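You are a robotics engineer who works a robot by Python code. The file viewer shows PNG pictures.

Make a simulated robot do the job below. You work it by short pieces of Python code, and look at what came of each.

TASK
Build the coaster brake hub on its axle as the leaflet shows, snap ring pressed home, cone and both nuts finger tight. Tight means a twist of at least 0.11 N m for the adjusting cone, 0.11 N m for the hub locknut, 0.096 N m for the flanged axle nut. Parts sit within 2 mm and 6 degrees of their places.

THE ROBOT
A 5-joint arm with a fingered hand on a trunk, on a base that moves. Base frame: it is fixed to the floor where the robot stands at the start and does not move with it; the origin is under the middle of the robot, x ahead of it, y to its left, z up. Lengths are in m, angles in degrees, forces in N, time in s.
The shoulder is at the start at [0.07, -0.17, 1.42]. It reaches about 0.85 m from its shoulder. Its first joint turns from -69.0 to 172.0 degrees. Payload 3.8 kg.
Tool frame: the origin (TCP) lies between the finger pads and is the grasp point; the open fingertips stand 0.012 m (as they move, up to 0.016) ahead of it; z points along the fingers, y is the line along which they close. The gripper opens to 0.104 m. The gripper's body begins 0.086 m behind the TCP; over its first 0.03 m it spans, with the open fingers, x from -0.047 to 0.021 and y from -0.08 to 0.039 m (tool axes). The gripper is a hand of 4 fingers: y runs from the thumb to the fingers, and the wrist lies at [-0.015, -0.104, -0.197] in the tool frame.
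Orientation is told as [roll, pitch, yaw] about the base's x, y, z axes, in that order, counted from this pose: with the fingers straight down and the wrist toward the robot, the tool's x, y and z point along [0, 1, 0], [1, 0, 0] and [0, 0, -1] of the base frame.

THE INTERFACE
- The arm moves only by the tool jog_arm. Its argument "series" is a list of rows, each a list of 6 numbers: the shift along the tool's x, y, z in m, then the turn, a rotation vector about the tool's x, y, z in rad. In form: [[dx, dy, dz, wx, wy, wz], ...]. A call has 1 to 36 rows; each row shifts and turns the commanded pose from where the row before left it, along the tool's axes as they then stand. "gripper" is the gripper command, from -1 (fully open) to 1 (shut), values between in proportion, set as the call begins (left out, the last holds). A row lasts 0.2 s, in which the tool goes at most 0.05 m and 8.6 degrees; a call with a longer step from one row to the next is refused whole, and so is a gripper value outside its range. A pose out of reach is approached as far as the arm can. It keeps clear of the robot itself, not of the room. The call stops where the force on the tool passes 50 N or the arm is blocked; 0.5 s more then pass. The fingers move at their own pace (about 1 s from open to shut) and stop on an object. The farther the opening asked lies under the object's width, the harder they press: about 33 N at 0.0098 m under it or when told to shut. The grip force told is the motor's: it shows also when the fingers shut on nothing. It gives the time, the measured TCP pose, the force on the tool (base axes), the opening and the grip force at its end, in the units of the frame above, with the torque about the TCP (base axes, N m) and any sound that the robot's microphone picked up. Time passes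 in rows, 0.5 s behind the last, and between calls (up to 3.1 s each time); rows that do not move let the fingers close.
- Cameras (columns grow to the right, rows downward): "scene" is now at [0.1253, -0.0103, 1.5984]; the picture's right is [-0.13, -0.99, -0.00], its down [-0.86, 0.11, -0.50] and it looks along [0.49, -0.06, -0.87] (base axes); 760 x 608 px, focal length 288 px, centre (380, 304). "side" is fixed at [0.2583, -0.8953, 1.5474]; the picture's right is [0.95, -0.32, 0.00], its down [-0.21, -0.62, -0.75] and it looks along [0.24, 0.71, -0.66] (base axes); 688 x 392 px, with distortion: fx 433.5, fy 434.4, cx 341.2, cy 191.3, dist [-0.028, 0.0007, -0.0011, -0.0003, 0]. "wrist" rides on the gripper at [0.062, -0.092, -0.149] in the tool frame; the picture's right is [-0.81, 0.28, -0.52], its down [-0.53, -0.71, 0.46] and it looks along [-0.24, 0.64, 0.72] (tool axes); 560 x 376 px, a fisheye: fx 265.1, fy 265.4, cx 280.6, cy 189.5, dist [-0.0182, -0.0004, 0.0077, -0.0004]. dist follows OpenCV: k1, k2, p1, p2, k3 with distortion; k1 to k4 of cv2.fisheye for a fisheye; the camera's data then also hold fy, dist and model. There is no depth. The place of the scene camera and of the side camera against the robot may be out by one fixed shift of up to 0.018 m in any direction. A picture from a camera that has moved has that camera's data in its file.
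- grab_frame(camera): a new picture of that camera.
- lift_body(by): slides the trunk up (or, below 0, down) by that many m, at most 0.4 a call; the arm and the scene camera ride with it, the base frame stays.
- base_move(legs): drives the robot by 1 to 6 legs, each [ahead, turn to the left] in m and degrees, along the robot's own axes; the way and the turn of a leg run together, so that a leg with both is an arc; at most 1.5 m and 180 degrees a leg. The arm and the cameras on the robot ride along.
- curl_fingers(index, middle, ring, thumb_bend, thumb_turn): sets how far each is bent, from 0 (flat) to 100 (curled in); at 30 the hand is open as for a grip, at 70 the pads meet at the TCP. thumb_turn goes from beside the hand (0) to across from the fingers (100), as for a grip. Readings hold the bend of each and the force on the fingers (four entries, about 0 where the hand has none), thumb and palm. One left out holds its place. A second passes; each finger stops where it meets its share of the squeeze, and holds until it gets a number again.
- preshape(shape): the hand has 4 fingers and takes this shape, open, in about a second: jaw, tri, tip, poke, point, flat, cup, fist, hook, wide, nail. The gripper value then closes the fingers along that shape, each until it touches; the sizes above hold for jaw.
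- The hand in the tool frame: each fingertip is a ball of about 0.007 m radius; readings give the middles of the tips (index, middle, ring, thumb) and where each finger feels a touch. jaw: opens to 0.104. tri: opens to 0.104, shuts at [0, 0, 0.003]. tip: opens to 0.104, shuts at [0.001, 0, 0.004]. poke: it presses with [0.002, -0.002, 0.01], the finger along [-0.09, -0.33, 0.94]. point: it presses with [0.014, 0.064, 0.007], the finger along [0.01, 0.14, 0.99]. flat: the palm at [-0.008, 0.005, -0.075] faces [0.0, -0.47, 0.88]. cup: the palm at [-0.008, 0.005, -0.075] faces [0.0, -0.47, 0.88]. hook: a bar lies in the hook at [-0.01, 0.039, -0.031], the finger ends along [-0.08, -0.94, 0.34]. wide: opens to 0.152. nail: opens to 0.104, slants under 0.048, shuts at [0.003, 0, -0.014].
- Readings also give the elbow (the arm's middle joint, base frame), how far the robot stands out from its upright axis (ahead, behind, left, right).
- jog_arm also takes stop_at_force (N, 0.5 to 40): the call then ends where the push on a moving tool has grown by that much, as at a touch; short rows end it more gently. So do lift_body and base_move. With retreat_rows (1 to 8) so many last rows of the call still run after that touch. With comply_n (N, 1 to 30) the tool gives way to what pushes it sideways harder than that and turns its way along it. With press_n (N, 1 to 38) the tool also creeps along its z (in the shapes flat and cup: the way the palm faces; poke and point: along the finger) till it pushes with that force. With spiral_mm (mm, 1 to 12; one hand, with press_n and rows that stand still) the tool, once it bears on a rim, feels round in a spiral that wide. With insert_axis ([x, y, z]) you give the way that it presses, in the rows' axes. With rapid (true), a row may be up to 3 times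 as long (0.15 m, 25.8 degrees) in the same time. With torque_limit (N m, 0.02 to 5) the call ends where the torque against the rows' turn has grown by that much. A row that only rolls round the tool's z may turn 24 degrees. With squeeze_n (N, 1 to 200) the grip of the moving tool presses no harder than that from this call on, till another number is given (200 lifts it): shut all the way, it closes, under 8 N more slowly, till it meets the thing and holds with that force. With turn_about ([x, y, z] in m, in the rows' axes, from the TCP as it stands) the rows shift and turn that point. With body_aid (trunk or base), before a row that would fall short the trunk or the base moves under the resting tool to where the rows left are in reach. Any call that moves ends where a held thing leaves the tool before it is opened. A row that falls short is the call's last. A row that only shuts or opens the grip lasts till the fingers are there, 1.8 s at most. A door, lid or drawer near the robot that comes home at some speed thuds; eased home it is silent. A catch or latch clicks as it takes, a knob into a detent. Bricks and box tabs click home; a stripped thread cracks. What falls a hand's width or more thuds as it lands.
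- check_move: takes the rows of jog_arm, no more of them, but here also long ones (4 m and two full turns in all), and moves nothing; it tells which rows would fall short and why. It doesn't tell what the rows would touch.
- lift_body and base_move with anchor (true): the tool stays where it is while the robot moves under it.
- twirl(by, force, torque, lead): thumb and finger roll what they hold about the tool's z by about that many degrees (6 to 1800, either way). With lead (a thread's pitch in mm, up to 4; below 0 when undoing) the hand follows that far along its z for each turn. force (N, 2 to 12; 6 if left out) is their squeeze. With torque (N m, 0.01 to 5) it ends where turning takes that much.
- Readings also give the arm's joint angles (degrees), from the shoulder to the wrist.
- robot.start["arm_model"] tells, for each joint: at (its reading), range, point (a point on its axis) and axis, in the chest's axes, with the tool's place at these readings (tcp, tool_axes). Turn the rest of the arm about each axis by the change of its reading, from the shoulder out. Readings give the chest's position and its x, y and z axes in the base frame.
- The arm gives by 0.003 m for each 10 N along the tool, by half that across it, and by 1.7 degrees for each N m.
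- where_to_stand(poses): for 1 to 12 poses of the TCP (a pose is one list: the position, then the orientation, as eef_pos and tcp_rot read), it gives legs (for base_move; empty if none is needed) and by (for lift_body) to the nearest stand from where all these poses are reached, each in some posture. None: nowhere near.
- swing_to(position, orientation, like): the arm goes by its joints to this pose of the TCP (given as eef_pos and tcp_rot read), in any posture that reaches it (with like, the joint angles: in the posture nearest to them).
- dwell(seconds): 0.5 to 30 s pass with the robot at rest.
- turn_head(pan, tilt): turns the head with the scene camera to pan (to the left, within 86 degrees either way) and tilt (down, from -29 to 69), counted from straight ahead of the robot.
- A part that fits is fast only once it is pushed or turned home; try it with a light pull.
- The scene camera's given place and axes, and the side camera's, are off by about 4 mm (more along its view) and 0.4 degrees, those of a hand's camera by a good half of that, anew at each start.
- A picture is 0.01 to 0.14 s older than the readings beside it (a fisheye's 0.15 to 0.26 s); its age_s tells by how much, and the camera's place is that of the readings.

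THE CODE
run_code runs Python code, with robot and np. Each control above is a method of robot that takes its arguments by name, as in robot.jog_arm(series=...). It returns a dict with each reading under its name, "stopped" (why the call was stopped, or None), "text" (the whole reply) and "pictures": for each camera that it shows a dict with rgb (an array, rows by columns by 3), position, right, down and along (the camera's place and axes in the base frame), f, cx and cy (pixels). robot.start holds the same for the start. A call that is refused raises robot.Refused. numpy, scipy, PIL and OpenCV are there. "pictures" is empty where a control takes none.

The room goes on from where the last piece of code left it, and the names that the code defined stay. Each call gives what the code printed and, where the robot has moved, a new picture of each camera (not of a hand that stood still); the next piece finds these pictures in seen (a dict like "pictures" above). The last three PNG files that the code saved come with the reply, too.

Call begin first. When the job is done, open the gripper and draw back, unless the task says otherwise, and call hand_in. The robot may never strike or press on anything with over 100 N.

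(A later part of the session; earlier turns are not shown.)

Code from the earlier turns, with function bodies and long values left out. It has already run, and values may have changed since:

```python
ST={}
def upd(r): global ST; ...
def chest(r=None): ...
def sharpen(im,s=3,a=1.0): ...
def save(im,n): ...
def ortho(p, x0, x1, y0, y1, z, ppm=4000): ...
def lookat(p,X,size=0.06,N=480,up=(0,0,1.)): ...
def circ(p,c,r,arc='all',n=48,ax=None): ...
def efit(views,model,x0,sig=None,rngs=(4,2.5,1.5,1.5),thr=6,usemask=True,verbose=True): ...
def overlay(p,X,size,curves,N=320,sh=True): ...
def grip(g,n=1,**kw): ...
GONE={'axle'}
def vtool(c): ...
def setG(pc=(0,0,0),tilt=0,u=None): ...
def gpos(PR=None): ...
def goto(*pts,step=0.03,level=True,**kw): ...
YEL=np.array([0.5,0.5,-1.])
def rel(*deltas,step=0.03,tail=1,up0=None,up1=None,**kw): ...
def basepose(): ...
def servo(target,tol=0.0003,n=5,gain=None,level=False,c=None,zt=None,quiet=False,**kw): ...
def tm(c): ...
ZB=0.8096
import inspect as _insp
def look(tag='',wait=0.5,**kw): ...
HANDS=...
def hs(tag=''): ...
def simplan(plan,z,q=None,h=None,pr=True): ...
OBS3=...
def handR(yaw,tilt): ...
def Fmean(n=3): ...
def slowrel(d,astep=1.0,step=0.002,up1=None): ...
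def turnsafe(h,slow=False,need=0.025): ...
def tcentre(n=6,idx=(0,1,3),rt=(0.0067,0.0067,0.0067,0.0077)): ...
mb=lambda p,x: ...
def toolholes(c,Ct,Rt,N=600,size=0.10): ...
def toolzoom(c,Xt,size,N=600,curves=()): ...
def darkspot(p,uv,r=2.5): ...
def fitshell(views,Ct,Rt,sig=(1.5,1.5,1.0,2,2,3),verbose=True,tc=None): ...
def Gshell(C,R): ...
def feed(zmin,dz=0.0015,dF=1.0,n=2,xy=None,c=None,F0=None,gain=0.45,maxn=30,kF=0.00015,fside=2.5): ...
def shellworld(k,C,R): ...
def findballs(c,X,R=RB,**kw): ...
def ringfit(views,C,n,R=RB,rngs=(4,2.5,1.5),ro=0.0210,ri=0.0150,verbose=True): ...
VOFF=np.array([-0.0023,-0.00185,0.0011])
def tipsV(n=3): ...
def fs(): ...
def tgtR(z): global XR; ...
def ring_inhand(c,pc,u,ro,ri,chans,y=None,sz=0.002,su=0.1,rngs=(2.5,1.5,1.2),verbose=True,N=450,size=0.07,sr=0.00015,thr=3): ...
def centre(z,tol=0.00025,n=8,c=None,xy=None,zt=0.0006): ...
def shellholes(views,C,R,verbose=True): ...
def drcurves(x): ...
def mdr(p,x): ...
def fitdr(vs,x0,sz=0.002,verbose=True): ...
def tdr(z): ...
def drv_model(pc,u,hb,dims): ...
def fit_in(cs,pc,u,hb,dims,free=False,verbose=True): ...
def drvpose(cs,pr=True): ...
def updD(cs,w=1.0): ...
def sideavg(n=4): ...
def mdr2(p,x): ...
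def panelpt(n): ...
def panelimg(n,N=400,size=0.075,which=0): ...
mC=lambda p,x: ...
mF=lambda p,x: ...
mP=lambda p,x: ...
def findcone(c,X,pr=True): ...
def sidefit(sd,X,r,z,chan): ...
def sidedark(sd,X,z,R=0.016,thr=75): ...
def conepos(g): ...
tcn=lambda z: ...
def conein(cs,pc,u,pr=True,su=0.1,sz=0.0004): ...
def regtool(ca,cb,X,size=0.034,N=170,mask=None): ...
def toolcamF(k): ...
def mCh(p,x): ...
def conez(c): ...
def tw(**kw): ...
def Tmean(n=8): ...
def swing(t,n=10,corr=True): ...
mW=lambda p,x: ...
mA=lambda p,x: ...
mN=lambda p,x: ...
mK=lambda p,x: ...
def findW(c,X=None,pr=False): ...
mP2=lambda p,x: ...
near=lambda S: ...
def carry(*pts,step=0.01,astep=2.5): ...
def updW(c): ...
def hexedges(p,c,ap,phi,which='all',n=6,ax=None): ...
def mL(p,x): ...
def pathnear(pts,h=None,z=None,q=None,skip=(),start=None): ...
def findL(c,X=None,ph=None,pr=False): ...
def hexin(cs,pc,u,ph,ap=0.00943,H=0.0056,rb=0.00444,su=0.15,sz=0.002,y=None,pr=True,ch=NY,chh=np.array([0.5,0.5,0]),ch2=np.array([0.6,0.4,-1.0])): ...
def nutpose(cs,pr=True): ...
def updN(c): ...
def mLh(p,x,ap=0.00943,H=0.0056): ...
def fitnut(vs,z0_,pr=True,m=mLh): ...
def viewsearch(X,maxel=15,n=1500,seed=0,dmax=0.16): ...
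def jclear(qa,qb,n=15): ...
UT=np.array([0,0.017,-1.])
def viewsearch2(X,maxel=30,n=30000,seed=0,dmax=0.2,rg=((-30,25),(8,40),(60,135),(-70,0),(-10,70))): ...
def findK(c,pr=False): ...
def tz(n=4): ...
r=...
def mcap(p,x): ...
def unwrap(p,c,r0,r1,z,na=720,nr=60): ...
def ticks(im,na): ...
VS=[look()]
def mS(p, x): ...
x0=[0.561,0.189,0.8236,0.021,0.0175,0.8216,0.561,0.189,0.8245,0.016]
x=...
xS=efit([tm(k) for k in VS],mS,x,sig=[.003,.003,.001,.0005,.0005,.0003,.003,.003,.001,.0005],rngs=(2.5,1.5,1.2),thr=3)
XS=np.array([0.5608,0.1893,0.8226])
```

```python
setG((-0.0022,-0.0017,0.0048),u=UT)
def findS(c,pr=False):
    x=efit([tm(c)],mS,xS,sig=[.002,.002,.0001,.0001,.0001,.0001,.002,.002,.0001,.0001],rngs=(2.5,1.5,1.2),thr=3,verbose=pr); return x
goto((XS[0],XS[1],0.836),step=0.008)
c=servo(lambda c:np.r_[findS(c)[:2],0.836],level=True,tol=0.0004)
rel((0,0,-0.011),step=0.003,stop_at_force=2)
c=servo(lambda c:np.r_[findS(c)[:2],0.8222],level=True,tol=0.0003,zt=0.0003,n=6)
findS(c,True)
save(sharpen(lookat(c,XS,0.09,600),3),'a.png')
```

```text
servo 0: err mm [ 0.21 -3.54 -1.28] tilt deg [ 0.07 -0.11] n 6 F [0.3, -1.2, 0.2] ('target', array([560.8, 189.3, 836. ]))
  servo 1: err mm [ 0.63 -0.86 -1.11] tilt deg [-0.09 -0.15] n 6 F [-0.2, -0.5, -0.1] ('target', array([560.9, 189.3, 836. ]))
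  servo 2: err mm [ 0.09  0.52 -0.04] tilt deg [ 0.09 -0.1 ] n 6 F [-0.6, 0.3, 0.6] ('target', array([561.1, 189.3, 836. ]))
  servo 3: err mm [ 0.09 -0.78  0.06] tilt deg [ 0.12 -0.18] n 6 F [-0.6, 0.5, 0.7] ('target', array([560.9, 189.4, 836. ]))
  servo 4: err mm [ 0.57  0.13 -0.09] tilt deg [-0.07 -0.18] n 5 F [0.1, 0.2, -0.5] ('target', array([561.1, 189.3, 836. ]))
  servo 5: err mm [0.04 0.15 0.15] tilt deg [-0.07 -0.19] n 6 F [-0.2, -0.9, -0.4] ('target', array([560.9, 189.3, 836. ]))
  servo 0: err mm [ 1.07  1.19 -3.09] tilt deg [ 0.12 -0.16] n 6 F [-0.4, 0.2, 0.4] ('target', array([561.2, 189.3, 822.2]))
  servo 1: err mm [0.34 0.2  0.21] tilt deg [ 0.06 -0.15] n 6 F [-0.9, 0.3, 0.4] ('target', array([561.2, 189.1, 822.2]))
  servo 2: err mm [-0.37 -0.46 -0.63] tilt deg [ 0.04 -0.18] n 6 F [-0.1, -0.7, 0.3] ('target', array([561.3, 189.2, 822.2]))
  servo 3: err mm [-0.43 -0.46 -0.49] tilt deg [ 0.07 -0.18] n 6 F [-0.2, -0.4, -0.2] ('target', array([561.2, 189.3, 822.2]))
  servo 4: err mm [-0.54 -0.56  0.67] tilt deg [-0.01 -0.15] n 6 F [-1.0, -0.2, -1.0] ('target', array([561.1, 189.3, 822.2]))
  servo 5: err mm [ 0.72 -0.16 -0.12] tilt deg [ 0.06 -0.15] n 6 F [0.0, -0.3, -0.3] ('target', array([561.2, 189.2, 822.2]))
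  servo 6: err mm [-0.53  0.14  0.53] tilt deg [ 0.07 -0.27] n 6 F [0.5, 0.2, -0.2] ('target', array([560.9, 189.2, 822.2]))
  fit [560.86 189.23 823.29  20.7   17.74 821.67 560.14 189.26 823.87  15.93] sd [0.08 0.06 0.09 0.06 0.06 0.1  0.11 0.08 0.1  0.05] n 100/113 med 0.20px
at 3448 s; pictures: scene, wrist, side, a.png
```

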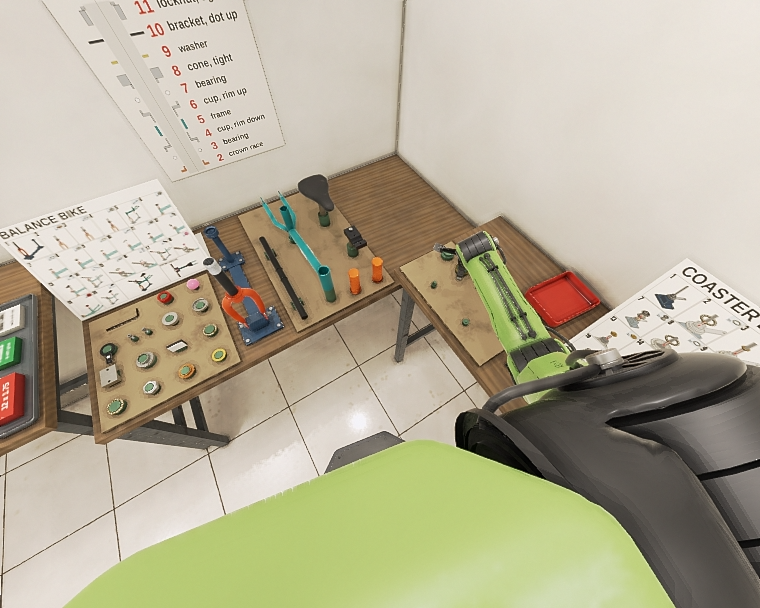

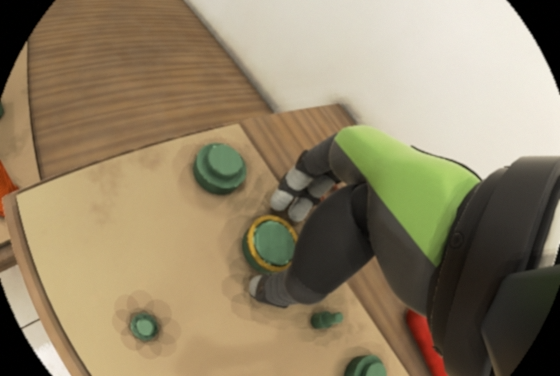

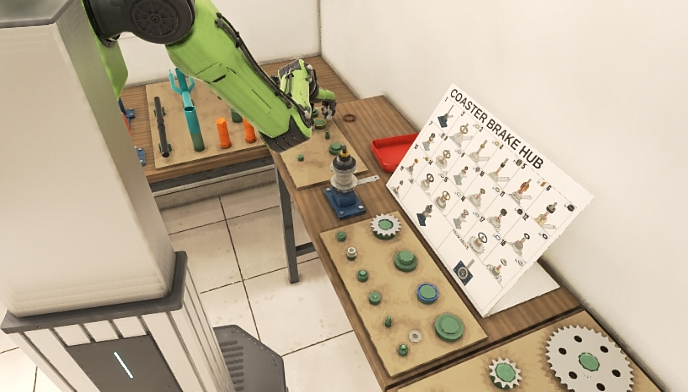

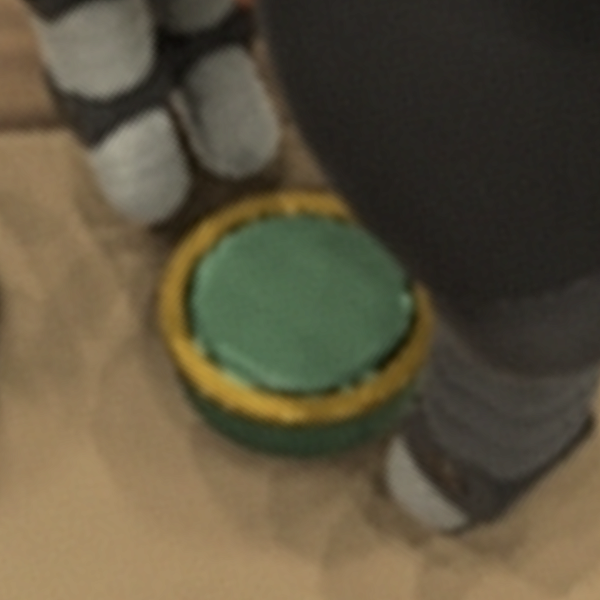

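```python
c=servo(lambda c:np.r_[findS(c)[:2],0.8222],level=False,tol=0.00045,zt=0.00035,n=8,c=c,gain=0.5)
p,up=gpos(vtool(c)); print(p)
F00=Fmean(5)
grip(0.15,4); print(ST['opening'],ST['finger forces'])
grip(0.7,8,squeeze_n=8); print(ST['opening'],ST['finger forces'],Fmean(4)-F00)
pc=tcentre(5); print(tz())
c=look(); findS(c,True); print(gpos(vtool(c)))
save(sharpen(lookat(c,XS,0.09,600),3),'a.png')
```

```text
servo 0: err mm [-0.53  0.14  0.53] tilt deg [ 0.07 -0.27] n 6 F [0.5, 0.2, -0.2] ('target', array([560.9, 189.2, 822.2]))
  servo 1: err mm [-0.08  0.   -0.  ] tilt deg [ 0.06 -0.24] n 5 F [0.5, 0.3, 0.3] ('target', array([561. , 189.3, 822.2]))
[0.561  0.1893 0.8222]
0.0448 [0.1, 0.1, 0.1, 0.0, 0.0, 0.1]
0.0341 [4.6, 3.3, 0.0, 0.0, 7.6, 0.1] [-0.3125 -0.508   0.394 ]
  touch centre (visual frame), r [-1.4  -1.7   4.84 20.95] tips [-2.81 -1.98  5.13 25.47] ff [4.4, 3.2, 0.0, 0.0, 7.6, 0.0]
[3.9 3.7 3.3]
 loc n=6+13 med=0.17 w=[-1.2  0.7  1.9  1.3  0.6  0.2] sdTCP=[0.14 0.15 0.34]
  fit [561.12 188.89 823.28  20.61  17.75 821.68 560.38 189.43 823.85  15.74] sd [0.11 0.1  0.1  0.08 0.08 0.1  0.12 0.07 0.1  0.05] n 64/113 med 0.17px
(array([0.5611, 0.1892, 0.8224]), array([ 0.001 , -0.004 ,  0.9999]))
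at 3462 s; pictures: scene, wrist, side, a.png
```

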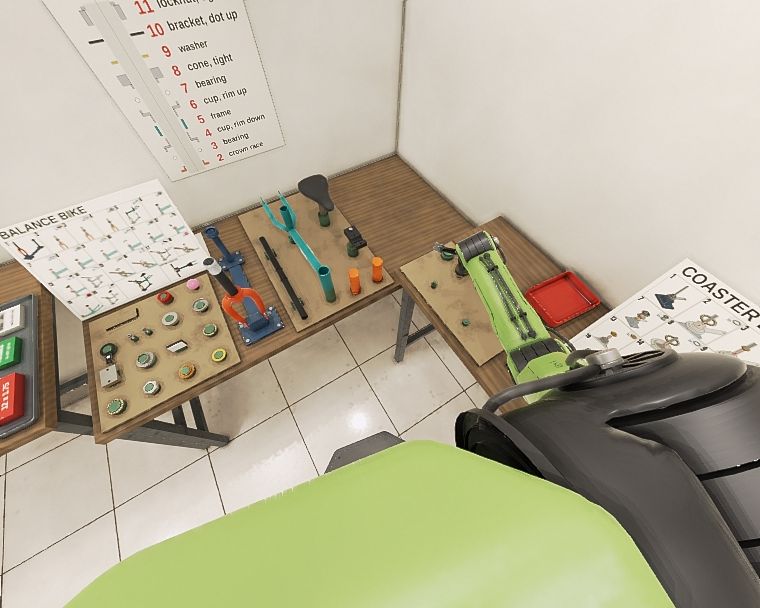

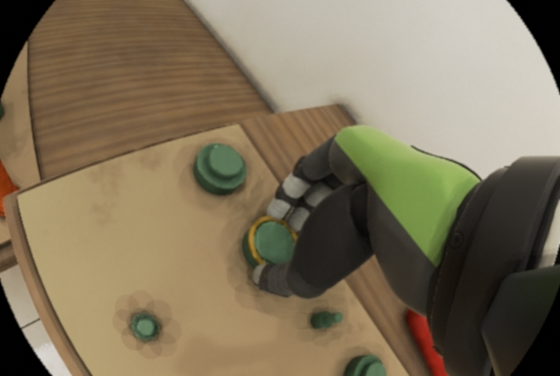

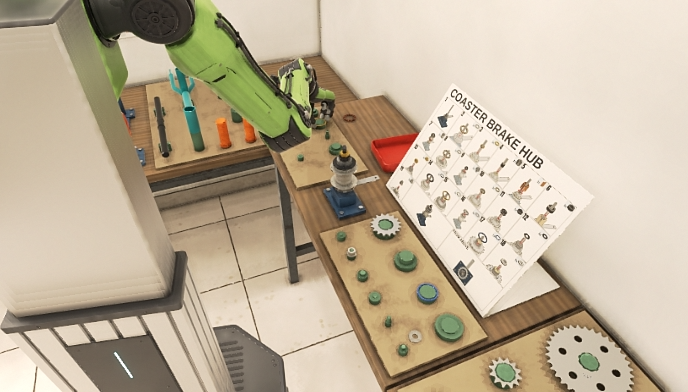

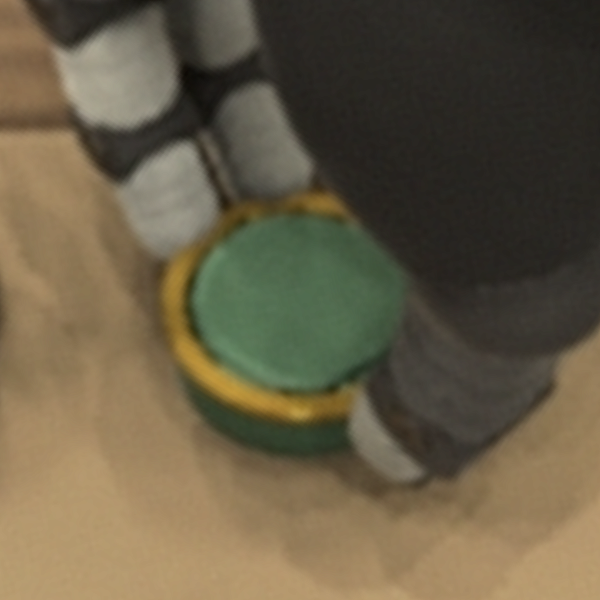

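```python
for dz in (0.002,0.002,0.003,0.006):
    slowrel((0,0,dz),step=0.001); print(ST['opening'],ST['finger forces'],ST['ft_force'])
c=look(); print(tz())
pc=tcentre(5)
cc,uu,im=ring_inhand(c,(-0.0018,-0.0018,0.0038),UT,0.0207,0.0176,(np.array([-0.5,-0.5,1.]),np.array([0.5,0.5,-1.])),y=pc[1])
save(np.hstack([sharpen(lookat(c,gpos(vtool(c))[0],0.08,450),3),im]),'a.png')
```

```text
0.035 [4.6, 3.7, 0.0, 0.1, 8.0, 0.0] [-0.3, -0.3, -0.8]
0.035 [4.5, 3.6, 0.0, 0.0, 8.0, 0.1] [-0.2, -1.5, -1.1]
0.035 [4.6, 3.7, 0.0, 0.1, 8.0, 0.0] [-0.1, 0.0, 0.1]
0.035 [4.7, 3.8, 0.0, 0.0, 8.0, 0.1] [0.5, -0.9, 0.5]
 loc n=6+13 med=0.20 w=[-0.8  0.9 -0.4  0.5  0.8  1.5] sdTCP=[0.16 0.16 0.37]
[3.7 4.1 3.2]
  touch centre (visual frame), r [-1.62 -1.92  4.76 20.89] tips [-2.53 -1.93  5.13 25.52] ff [4.6, 3.6, 0.0, 0.0, 8.0, 0.1]
  ring pc [-2.08 -1.92  4.66] u [-0.044  0.029 -0.999] dr [ 0.18 -0.22]
at 3472 s; pictures: scene, wrist, side, a.png
```

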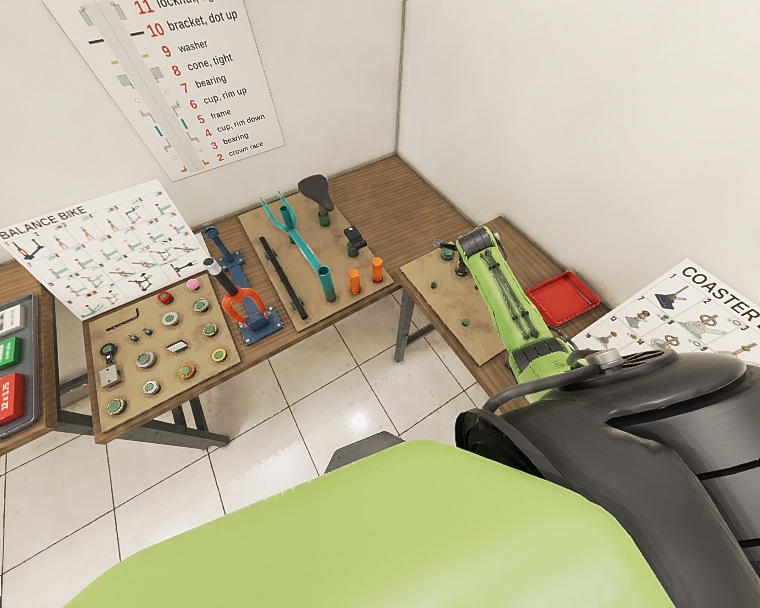

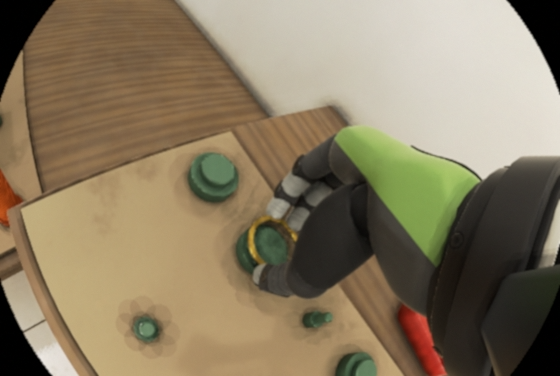

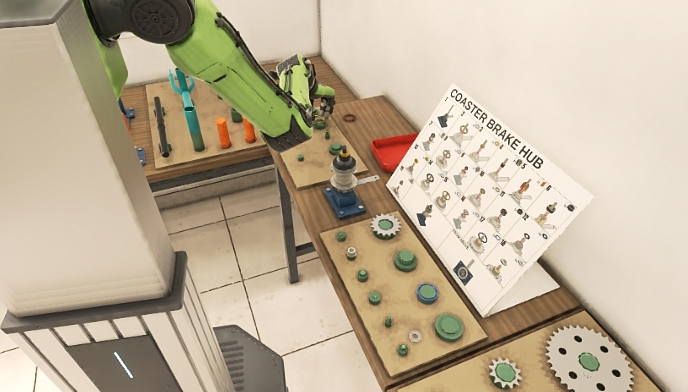

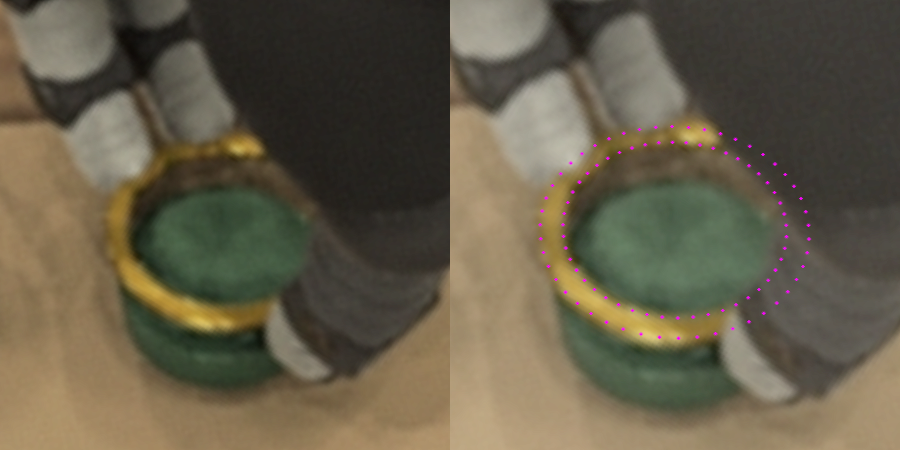

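```python
GONE.add('spacer')
print(simplan([(None,(0.555,0.18,0.89)),(None,(0.46,0.13,0.96)),(None,(0.37,0.10,0.975))],chest()[0][2]))
carry((0.558,0.185,0.88),(0.46,0.13,0.96),(0.37,0.10,0.975),step=0.012)
print(ST['opening'],ST['finger forces'])
r=upd(robot.lift_body(by=float(1.385-chest()[0][2]),stop_at_force=25)); print(r['stopped'],gpos(),ST['opening'])
turnsafe(42.5,slow=True); print(basepose(),gpos(),ST['opening'],ST['finger forces'])
c=look()
```

```text
None [0.561 0.188 0.835] -> (0.555, 0.18, 0.89) [ 12.  31.  89. -78.  54.] yaw 27 cond,e [4.532 0.   ] clear 0.008
None [0.555 0.18  0.89 ] -> (0.46, 0.13, 0.96) [  3.  30. 120. -98.  54.] yaw 33 cond,e [4.126 0.   ] clear 0.063
None [0.46 0.13 0.96] -> (0.37, 0.1, 0.975) [ -4.  22. 136. -99.  37.] yaw 53 cond,e [4.05 0.  ] clear 0.088
[np.float64(4.532217846596935), np.float64(9.997399538253846e-09), np.float64(0.007685916670903356)]
STOPPED stopped in row 11: the held thing left the tool; the commanded pose is now the measured on None
time:3474.4 | stopped:stopped in row 11: the held thing left the tool; the commanded pose is now the measured one | eef_pos:[0.5194, 0.1659, 0.9174] | tcp_rot:[0.3, -1.2, 28.7] | ft_force:[0.1, -0.5, 0.4] | ft_torque:[0.01, -0.02, -0.04] | opening:0.0179 | grip_force:7.3
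Traceback (most recent call last):
  File "code418", line 3, in <module>
    carry((0.558,0.185,0.88),(0.46,0.13,0.96),(0.37,0.10,0.975),step=0.012)
    ~~~~~^^^^^^^^^^^^^^^^^^^^^^^^^^^^^^^^^^^^^^^^^^^^^^^^^^^^^^^^^^^^^^^^^^
  File "code363", line 6, in carry
    return run(grows(ds,step,um,None,astep)+[[0]*6])
  File "code29", line 32, in run
    if not soft: brief(r); raise Halt()
                           ^^^^^^^^^^^^
Halt
at 3474 s; pictures: scene, wrist, side
```

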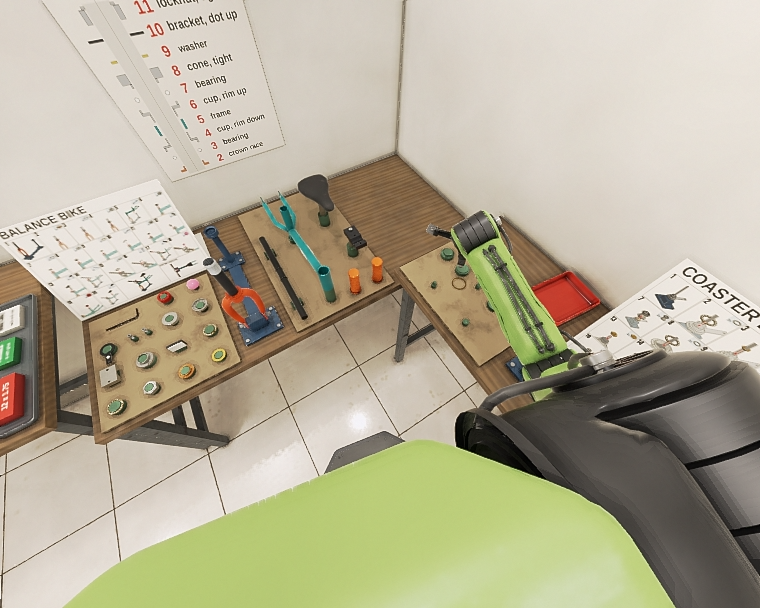

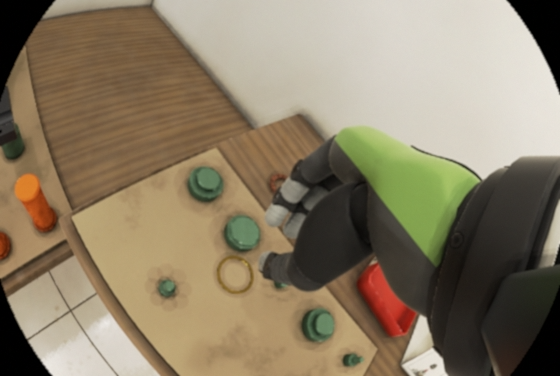

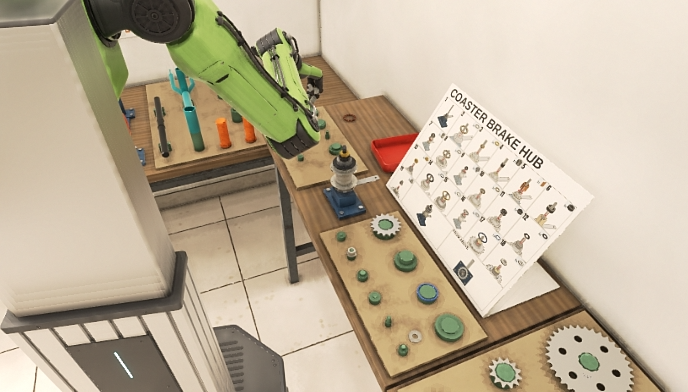

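```python
c=look()
r=upd(robot.preshape(shape='nail'))
for g in (0.0,0.1,0.15,0.2,0.3):
    grip(g,5,squeeze_n=5); T=np.array(ST['fingertips'])+VOFF
    print(g,ST['opening'],np.round(T*1000,1).tolist(),ST.get('bend') or [ (k,v) for k,v in ST.items() if 'bend' in k])
grip(0.1,4)
c2=look()
im=ortho(c,0.46,0.60,0.08,0.24,ZB+0.002,4000); save(im,'a.png')
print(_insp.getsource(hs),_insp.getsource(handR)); print(HANDS.shape)
```

```text
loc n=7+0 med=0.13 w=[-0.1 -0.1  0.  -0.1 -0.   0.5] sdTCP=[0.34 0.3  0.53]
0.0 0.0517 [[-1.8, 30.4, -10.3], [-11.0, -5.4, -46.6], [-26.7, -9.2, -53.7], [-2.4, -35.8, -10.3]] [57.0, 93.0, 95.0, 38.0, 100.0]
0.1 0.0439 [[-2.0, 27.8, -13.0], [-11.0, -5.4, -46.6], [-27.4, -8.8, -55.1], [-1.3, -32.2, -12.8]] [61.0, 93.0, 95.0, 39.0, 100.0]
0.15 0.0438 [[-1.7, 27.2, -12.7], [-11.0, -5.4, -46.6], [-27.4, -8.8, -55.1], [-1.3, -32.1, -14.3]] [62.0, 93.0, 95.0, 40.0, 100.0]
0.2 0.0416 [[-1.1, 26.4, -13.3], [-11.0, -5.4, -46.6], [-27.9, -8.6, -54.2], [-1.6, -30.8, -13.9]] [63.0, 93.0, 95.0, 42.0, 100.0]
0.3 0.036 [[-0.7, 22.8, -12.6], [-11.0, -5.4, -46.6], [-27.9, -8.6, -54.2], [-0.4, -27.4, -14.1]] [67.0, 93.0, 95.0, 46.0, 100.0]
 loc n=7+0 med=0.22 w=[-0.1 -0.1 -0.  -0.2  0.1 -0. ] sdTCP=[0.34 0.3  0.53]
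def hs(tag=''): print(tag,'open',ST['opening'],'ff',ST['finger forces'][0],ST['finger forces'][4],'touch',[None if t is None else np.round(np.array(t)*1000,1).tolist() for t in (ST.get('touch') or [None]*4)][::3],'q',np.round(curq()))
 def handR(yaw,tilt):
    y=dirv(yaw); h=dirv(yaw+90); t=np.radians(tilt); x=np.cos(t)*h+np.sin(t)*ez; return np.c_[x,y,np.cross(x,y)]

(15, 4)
at 3485 s; pictures: scene, wrist, side, a.png
```

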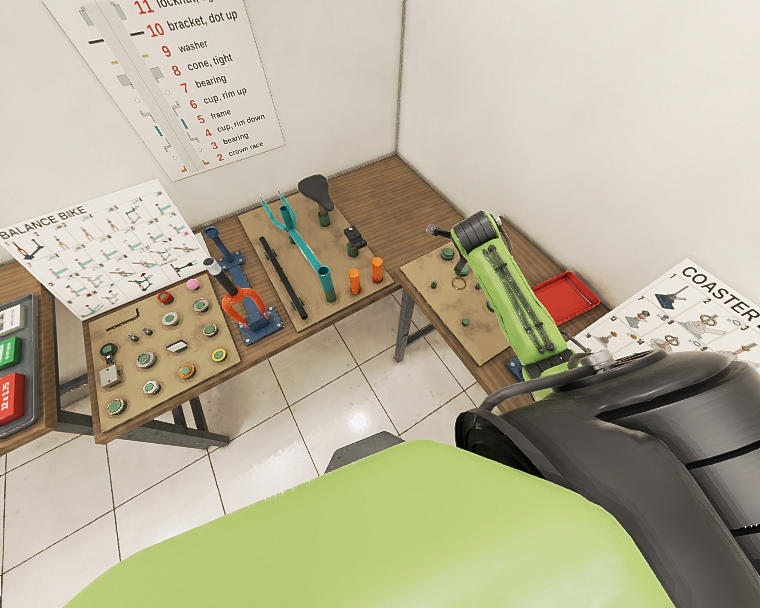

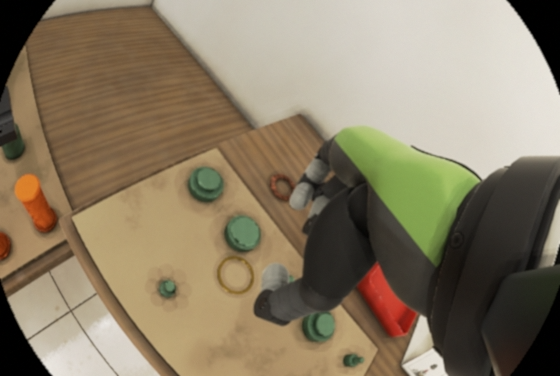

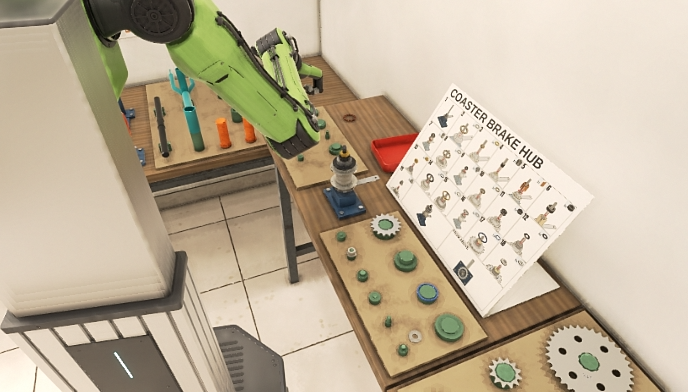

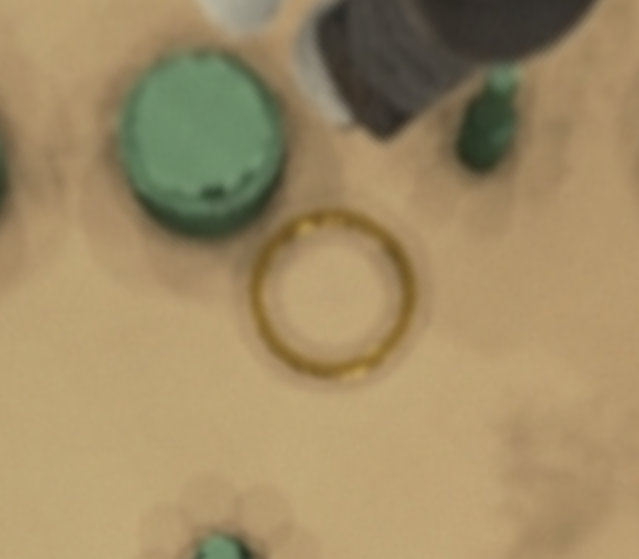

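```python
print(np.round(HANDS*1000,1))
OBS3['spacerP']=[(0.5605,0.1893,0.020,0.8,0.8216),(0.5605,0.1893,0.016,0.8,0.8245)]
OBS3['pegD']=[(0.562,0.119,0.008,0.8,0.85)]
r=upd(robot.preshape(shape='poke')); T=tipsV(2); print(np.round(T*1000,1))
mR=lambda p,x:[(circ(p,x[:3],x[3],(100,260)),np.array([0,0,1.])),(circ(p,np.r_[x[:2],x[5]],x[3],(-80,80)),np.array([0,0,1.])),(circ(p,x[:3],x[4],(-80,80)),np.array([0,0,-1.])),(circ(p,np.r_[x[:2],x[5]],x[4],(100,260)),np.array([0,0,-1.]))]
xR=efit([tm(c),tm(c2)],mR,[0.5265,0.1568,ZB+0.002,0.02075,0.01765,ZB],sig=[.003,.003,.0003,.0003,.0003,.0001],rngs=(3,2,1.2),thr=3)
setG(T[0],tilt=0); print(gpos())
XR=xR[:2].copy()
pathnear([np.r_[XR,0.86],np.r_[XR,0.8175],(0.495,0.125,0.8175)],skip=('spacer',))
```

```text
[[   0.   22.  -14.    8.]
 [   0.  -22.  -14.    8.]
 [   3.   36.  -22.    8.]
 [   5.   48.  -40.    9.]
 [   0.  -44.  -14.    9.]
 [   0.  -45.  -60.   18.]
 [ -12.    5.  -41.    8.]
 [ -12.   30.  -40.    9.]
 [ -29.   30.  -44.    9.]
 [ -28.    4.  -45.    8.]
 [  10.   28.  -85.   14.]
 [ -33.   22.  -80.   14.]
 [ -12.  -35. -110.   35.]
 [ -15.  -70. -150.   42.]
 [  62.  -92. -149.   22.]]
[[ -0.2  -0.8   4. ]
 [-11.2  -6.  -45.2]
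 [-27.3  -8.6 -53.9]
 [  4.   -4.8 -40.4]]
  fit [527.05 156.87 811.64  20.65  17.64 809.6 ] sd [0.08 0.04 0.24 0.06 0.05 0.1 ] n 166/168 med 0.10px
(array([0.5185, 0.1652, 0.9138]), array([-0.0135, -0.0154,  0.9998]))
[0.527 0.157 0.86 ] q [  5.  29.  93. -75.  55.] yaw 30 cond 4.1 err 0.0 {}
[0.527 0.157 0.818] q [  4.  28.  86. -65.  50.] yaw 35 cond 4.2 err 0.0 {'spacerP': 6, 'pegD': 15}
[0.495 0.125 0.818] q [ -4.  28.  96. -66.  51.] yaw 39 cond 4.2 err 0.0 {'spacerP': 6, 'pegD': 10}
at 3487 s; pictures: scene, wrist, side
```

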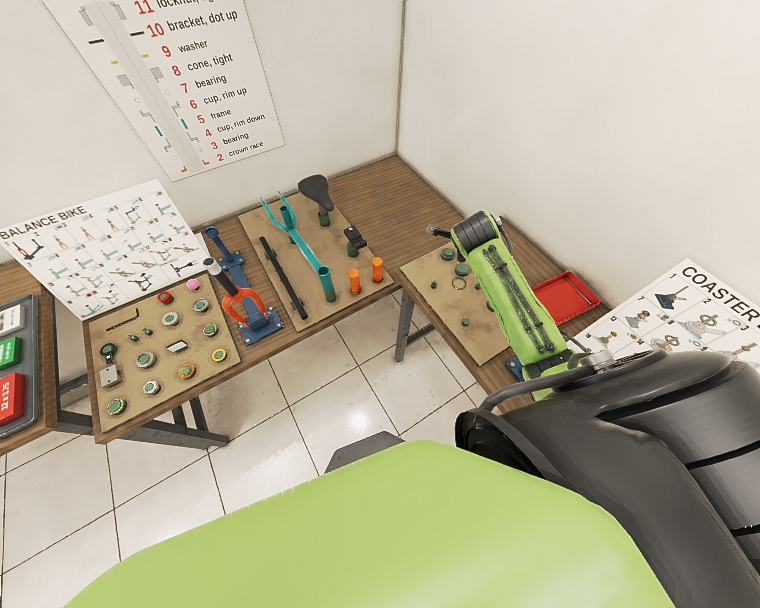

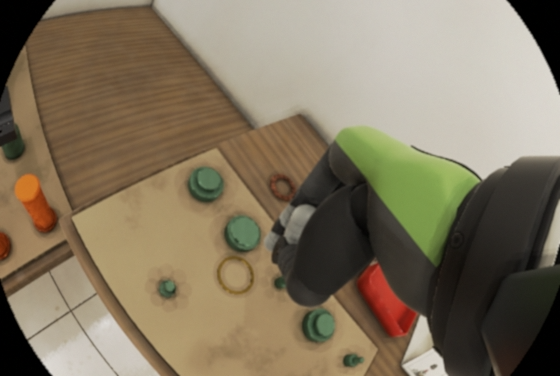

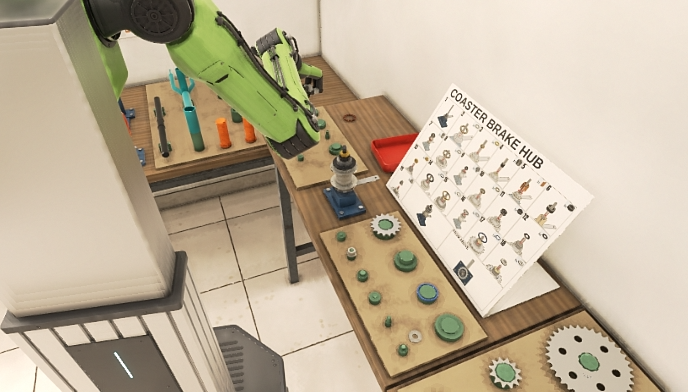

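```python
goto((0.523,0.153,0.86),(0.523,0.153,0.826),step=0.015)
c=servo((0.522,0.152,0.822),tol=0.001,n=2)
r=rel((0,0,-0.008),step=0.001,stop_at_force=1.2,soft=True); c=look(); print(gpos(vtool(c)),ST['ft_force'],ST['finger forces'])
save(sharpen(lookat(c,np.r_[XR,ZB],0.09,500),3),'a.png')
```

```text
servo 0: err mm [ 0.98 -2.71 -6.  ] tilt deg [ 0.06 -0.04] n 6 F [0.0, 0.6, 1.1] 
  servo 1: err mm [-0.39 -0.17 -0.78] tilt deg [-0.09  0.06] n 7 F [-0.5, 0.9, 0.1] 
STOPPED stopped in row 8: the force on the tool changed by as much as was asked; the commanded pos None
 loc n=7+0 med=0.54 w=[ 0.3 -0.1  0.4 -0.  -0.6  3.7] sdTCP=[0.32 0.27 0.38]
(array([0.5232, 0.1525, 0.817 ]), array([-0.0014,  0.0003,  1.    ])) [-0.4, 0.0, 0.5] [0.8, 0.1, 0.0, 0.0, 0.1, 0.1]
at 3494 s; pictures: scene, wrist, side, a.png
```

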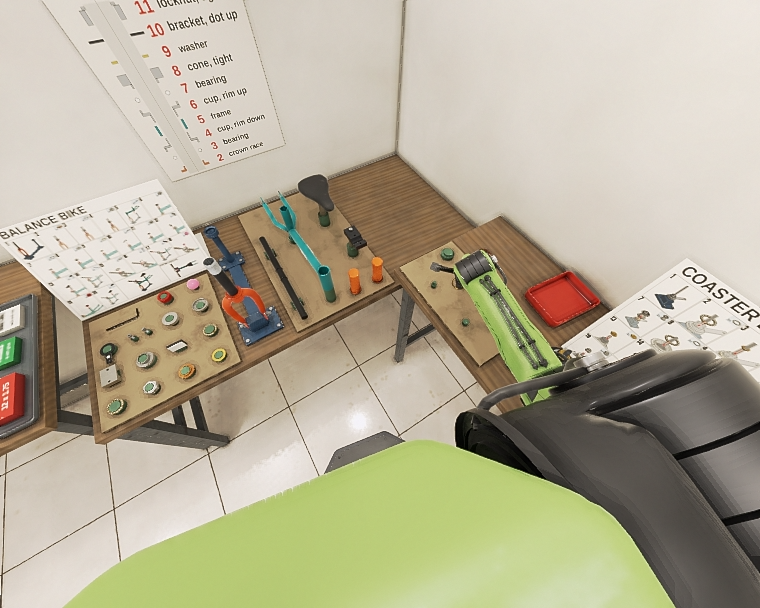

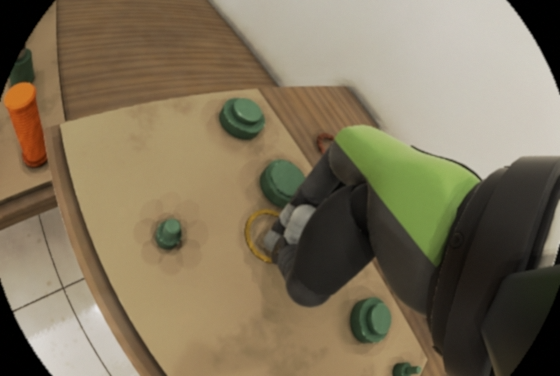

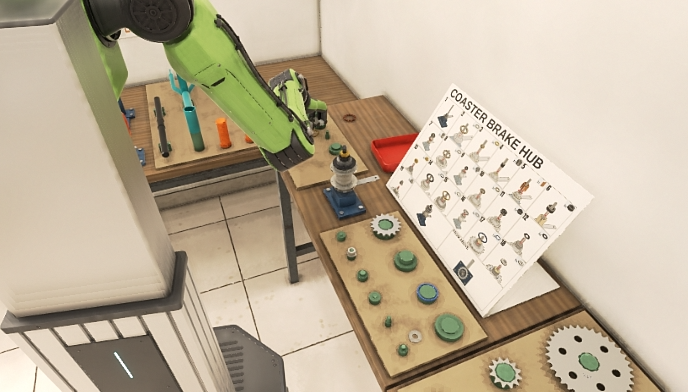

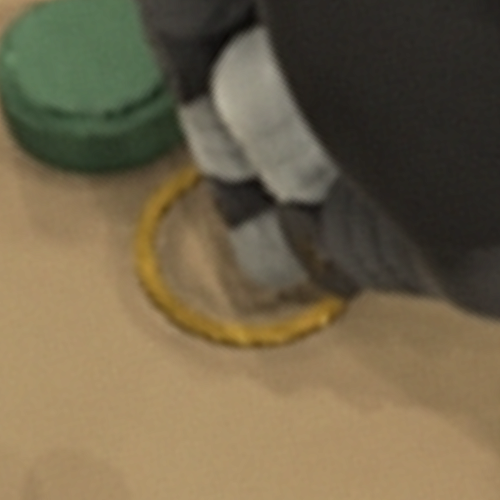

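```python
for i in range(4):
    r=rel((-0.0062,-0.0062,0),step=0.002,stop_at_force=5,soft=True); c=look(verbose=False); print(np.round(gpos(vtool(c))[0],4),ST['ft_force'],ST['finger forces'])
    if r['stopped']: break
rel((0.002,0.002,0.002),(0,0,0.03),step=0.005); c=look()
save(ortho(c,0.46,0.60,0.08,0.24,ZB+0.002,4000),'a.png')
```

```text
[0.5169 0.146  0.8175] [0.9, -0.1, 0.3] [0.5, 0.0, 0.0, 0.1, 0.0, 0.1]
[0.5109 0.1389 0.8179] [-0.6, 0.3, 0.0] [0.4, 0.1, 0.0, 0.0, 0.0, 0.0]
[0.5042 0.1329 0.8171] [0.5, 0.2, 0.5] [0.6, 0.1, 0.1, 0.0, 0.0, 0.0]
[0.4977 0.1281 0.8173] [0.0, -1.1, 2.1] [2.2, 0.1, 0.1, 0.0, 0.1, 0.0]
 loc n=7+0 med=0.42 w=[ 0.1 -0.6 -0.2 -0.8 -0.6  1.6] sdTCP=[0.37 0.31 0.45]
at 3505 s; pictures: scene, wrist, side, a.png
```

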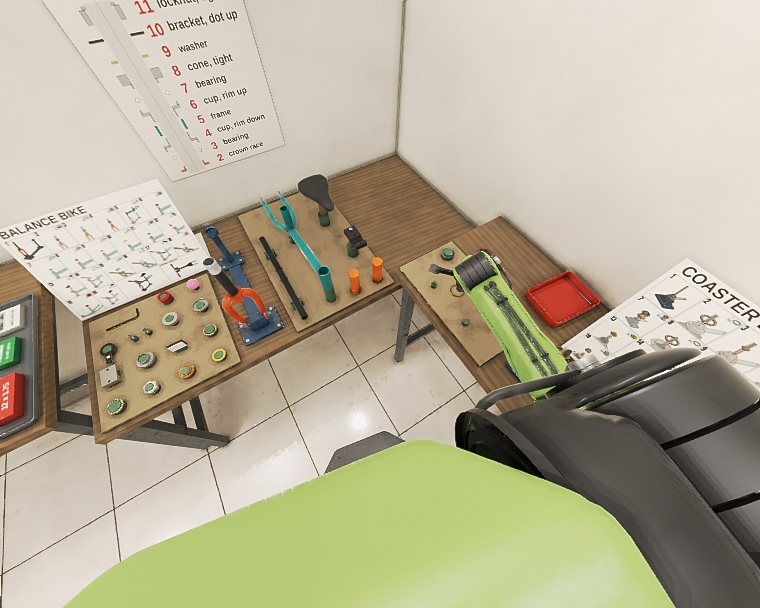

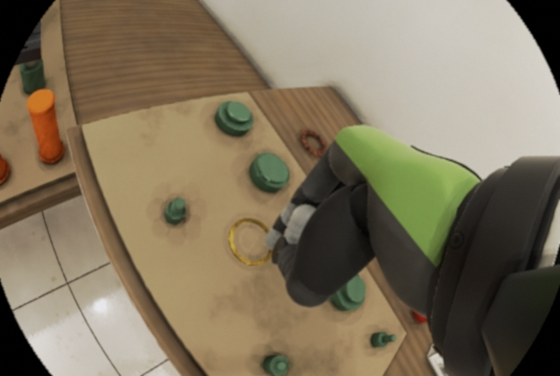

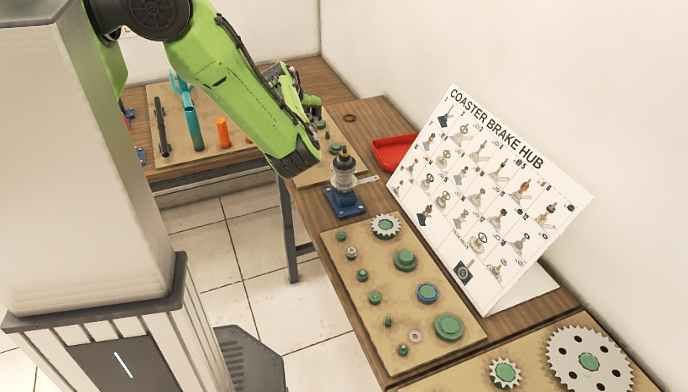

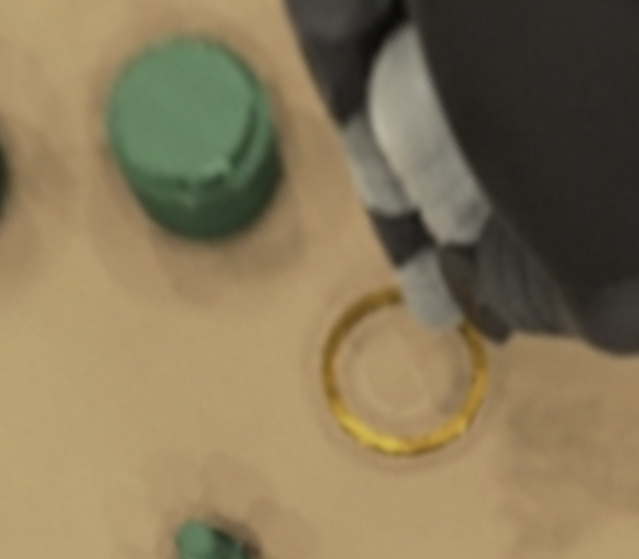

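```python
rel((0,0,0.015),step=0.01)
upd(robot.preshape(shape='nail')); grip(0.12,6,squeeze_n=5); T=tipsV(4); print(ST['opening'],np.round(T*1000,1))
setG((-0.0007,-0.0022,-0.006),tilt=4)
xR[:2]=(0.5075,0.139)
def findR(c,pr=False):
    return efit([tm(c)],mR,xR,sig=[.003,.003,.0001,.0001,.0001,.0001],rngs=(3,2,1.2),thr=3,verbose=pr)
xR=findR(c,True)
pathnear([np.r_[xR[:2],0.84],np.r_[xR[:2],ZB]])
goto(np.r_[xR[:2],0.835],step=0.01)
c=look(); xR=findR(c,True)
c=servo(lambda c:np.r_[findR(c)[:2],ZB+0.007],level=True,tol=0.0005,n=4)
save(sharpen(lookat(c,np.r_[xR[:2],ZB],0.10,600),3),'a.png')
```

```text
0.0449 [[ -1.3  27.8 -12.4]
 [-11.1  -6.4 -45.9]
 [-27.3  -8.6 -53.9]
 [ -1.2 -31.8 -13.2]]
  fit [507.71 139.07 811.63  20.73  17.6  809.6 ] sd [0.08 0.07 0.1  0.06 0.07 0.1 ] n 64/84 med 0.20px
[0.508 0.139 0.84 ] q [ -1.  29.  94. -69.  59.] yaw 31 cond 4.1 err 0.0 {}
[0.508 0.139 0.81 ] q [ -1.  27.  89. -61.  56.] yaw 34 cond 4.1 err 0.0 {'spacerP': 8, 'pegD': -1}
 loc n=7+0 med=0.23 w=[-0.3  1.2  0.5  1.3  0.2  2. ] sdTCP=[0.33 0.27 0.4 ]
  fit [508.1  138.11 811.63  20.79  17.51 809.61] sd [0.06 0.07 0.09 0.05 0.05 0.09] n 66/84 med 0.10px
  servo 0: err mm [  0.75  -2.46 -19.8 ] tilt deg [ 0.06 -0.01] n 7 F [-0.5, -0.2, 0.5] ('target', array([508.1, 138.1, 816.6]))
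  servo 1: err mm [0.43 0.5  0.23] tilt deg [ 0.05 -0.04] n 7 F [0.4, 0.3, 0.5] ('target', array([507.9, 138.3, 816.6]))
  servo 2: err mm [0.5  0.27 0.15] tilt deg [ 0.08 -0.06] n 7 F [1.1, 0.1, -0.4] ('target', array([507.9, 138.1, 816.6]))
  servo 3: err mm [ 0.68 -0.96 -0.71] tilt deg [0.06 0.04] n 7 F [0.4, -1.1, 0.0] ('target', array([507.7, 138.3, 816.6]))
  servo 4: err mm [ 0.59  0.14 -0.64] tilt deg [0.07 0.04] n 7 F [0.3, 0.2, -1.4] ('target', array([508.1, 138.2, 816.6]))
at 3518 s; pictures: scene, wrist, side, a.png
```

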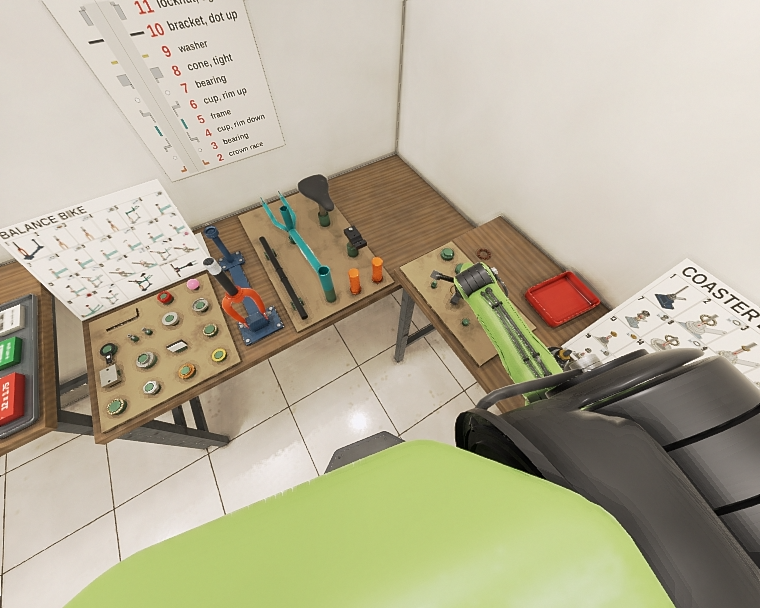

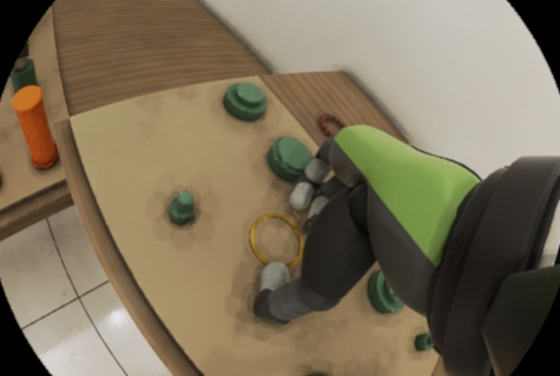

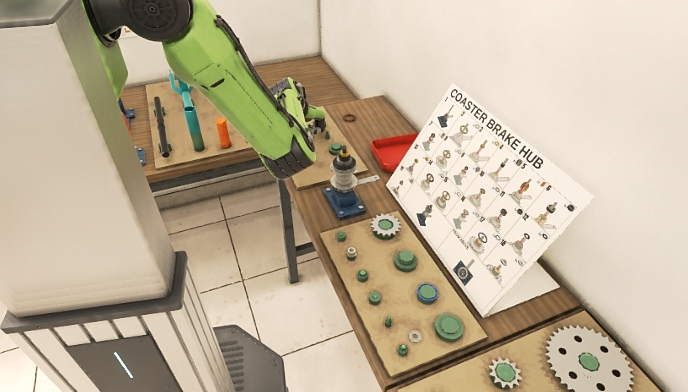

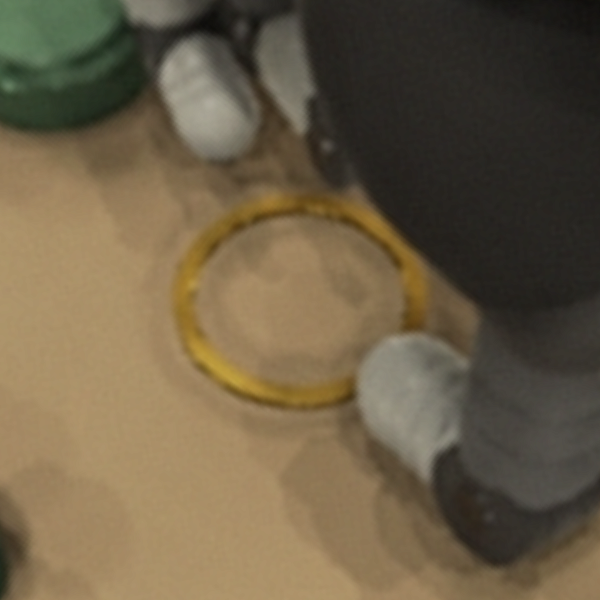

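```python
OBS3['pegD']=[(0.563,0.119,0.0066,0.8,0.8216),(0.563,0.119,0.004,0.8,0.84)]
pathnear([np.r_[xR[:2],ZB]])
c=servo(lambda c:np.r_[findR(c)[:2],ZB+0.005],tol=0.0004,n=4,gain=0.6,zt=0.001)
r=rel((0,0,-0.008),step=0.001,stop_at_force=1.5,soft=True); c=look(); print(gpos(vtool(c)),ST['ft_force'],ST['finger forces']); x=findR(c,True)
save(sharpen(lookat(c,np.r_[xR[:2],ZB],0.10,600),3),'a.png')
```

```text
[0.508 0.138 0.81 ] q [ -1.  27.  89. -61.  56.] yaw 34 cond 4.1 err 0.0 {'spacerP': 8, 'pegD': 4}
  servo 0: err mm [ 0.66  0.08 -2.71] tilt deg [0.09 0.02] n 7 F [-0.8, -0.6, 0.0] ('target', array([508. , 138.1, 814.6]))
  servo 1: err mm [ 0.37 -0.03 -0.27] tilt deg [ 0.17 -0.05] n 7 F [0.3, 0.1, 1.0] ('target', array([508. , 138.2, 814.6]))
STOPPED stopped in row 8: the force on the tool changed by as much as was asked; the commanded pos None
 loc n=7+0 med=0.54 w=[-0.9  0.   0.9  0.5 -0.2  1.5] sdTCP=[0.33 0.28 0.37]
(array([0.5075, 0.1386, 0.8105]), array([0.0016, 0.0019, 1.    ])) [0.9, -0.2, 1.9] [0.0, 0.0, 0.1, 0.0, 1.5, 0.1]
  fit [508.09 138.13 811.59  20.85  17.6  809.67] sd [0.07 0.05 0.09 0.05 0.05 0.09] n 63/84 med 0.12px
at 3522 s; pictures: scene, wrist, side, a.png
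```

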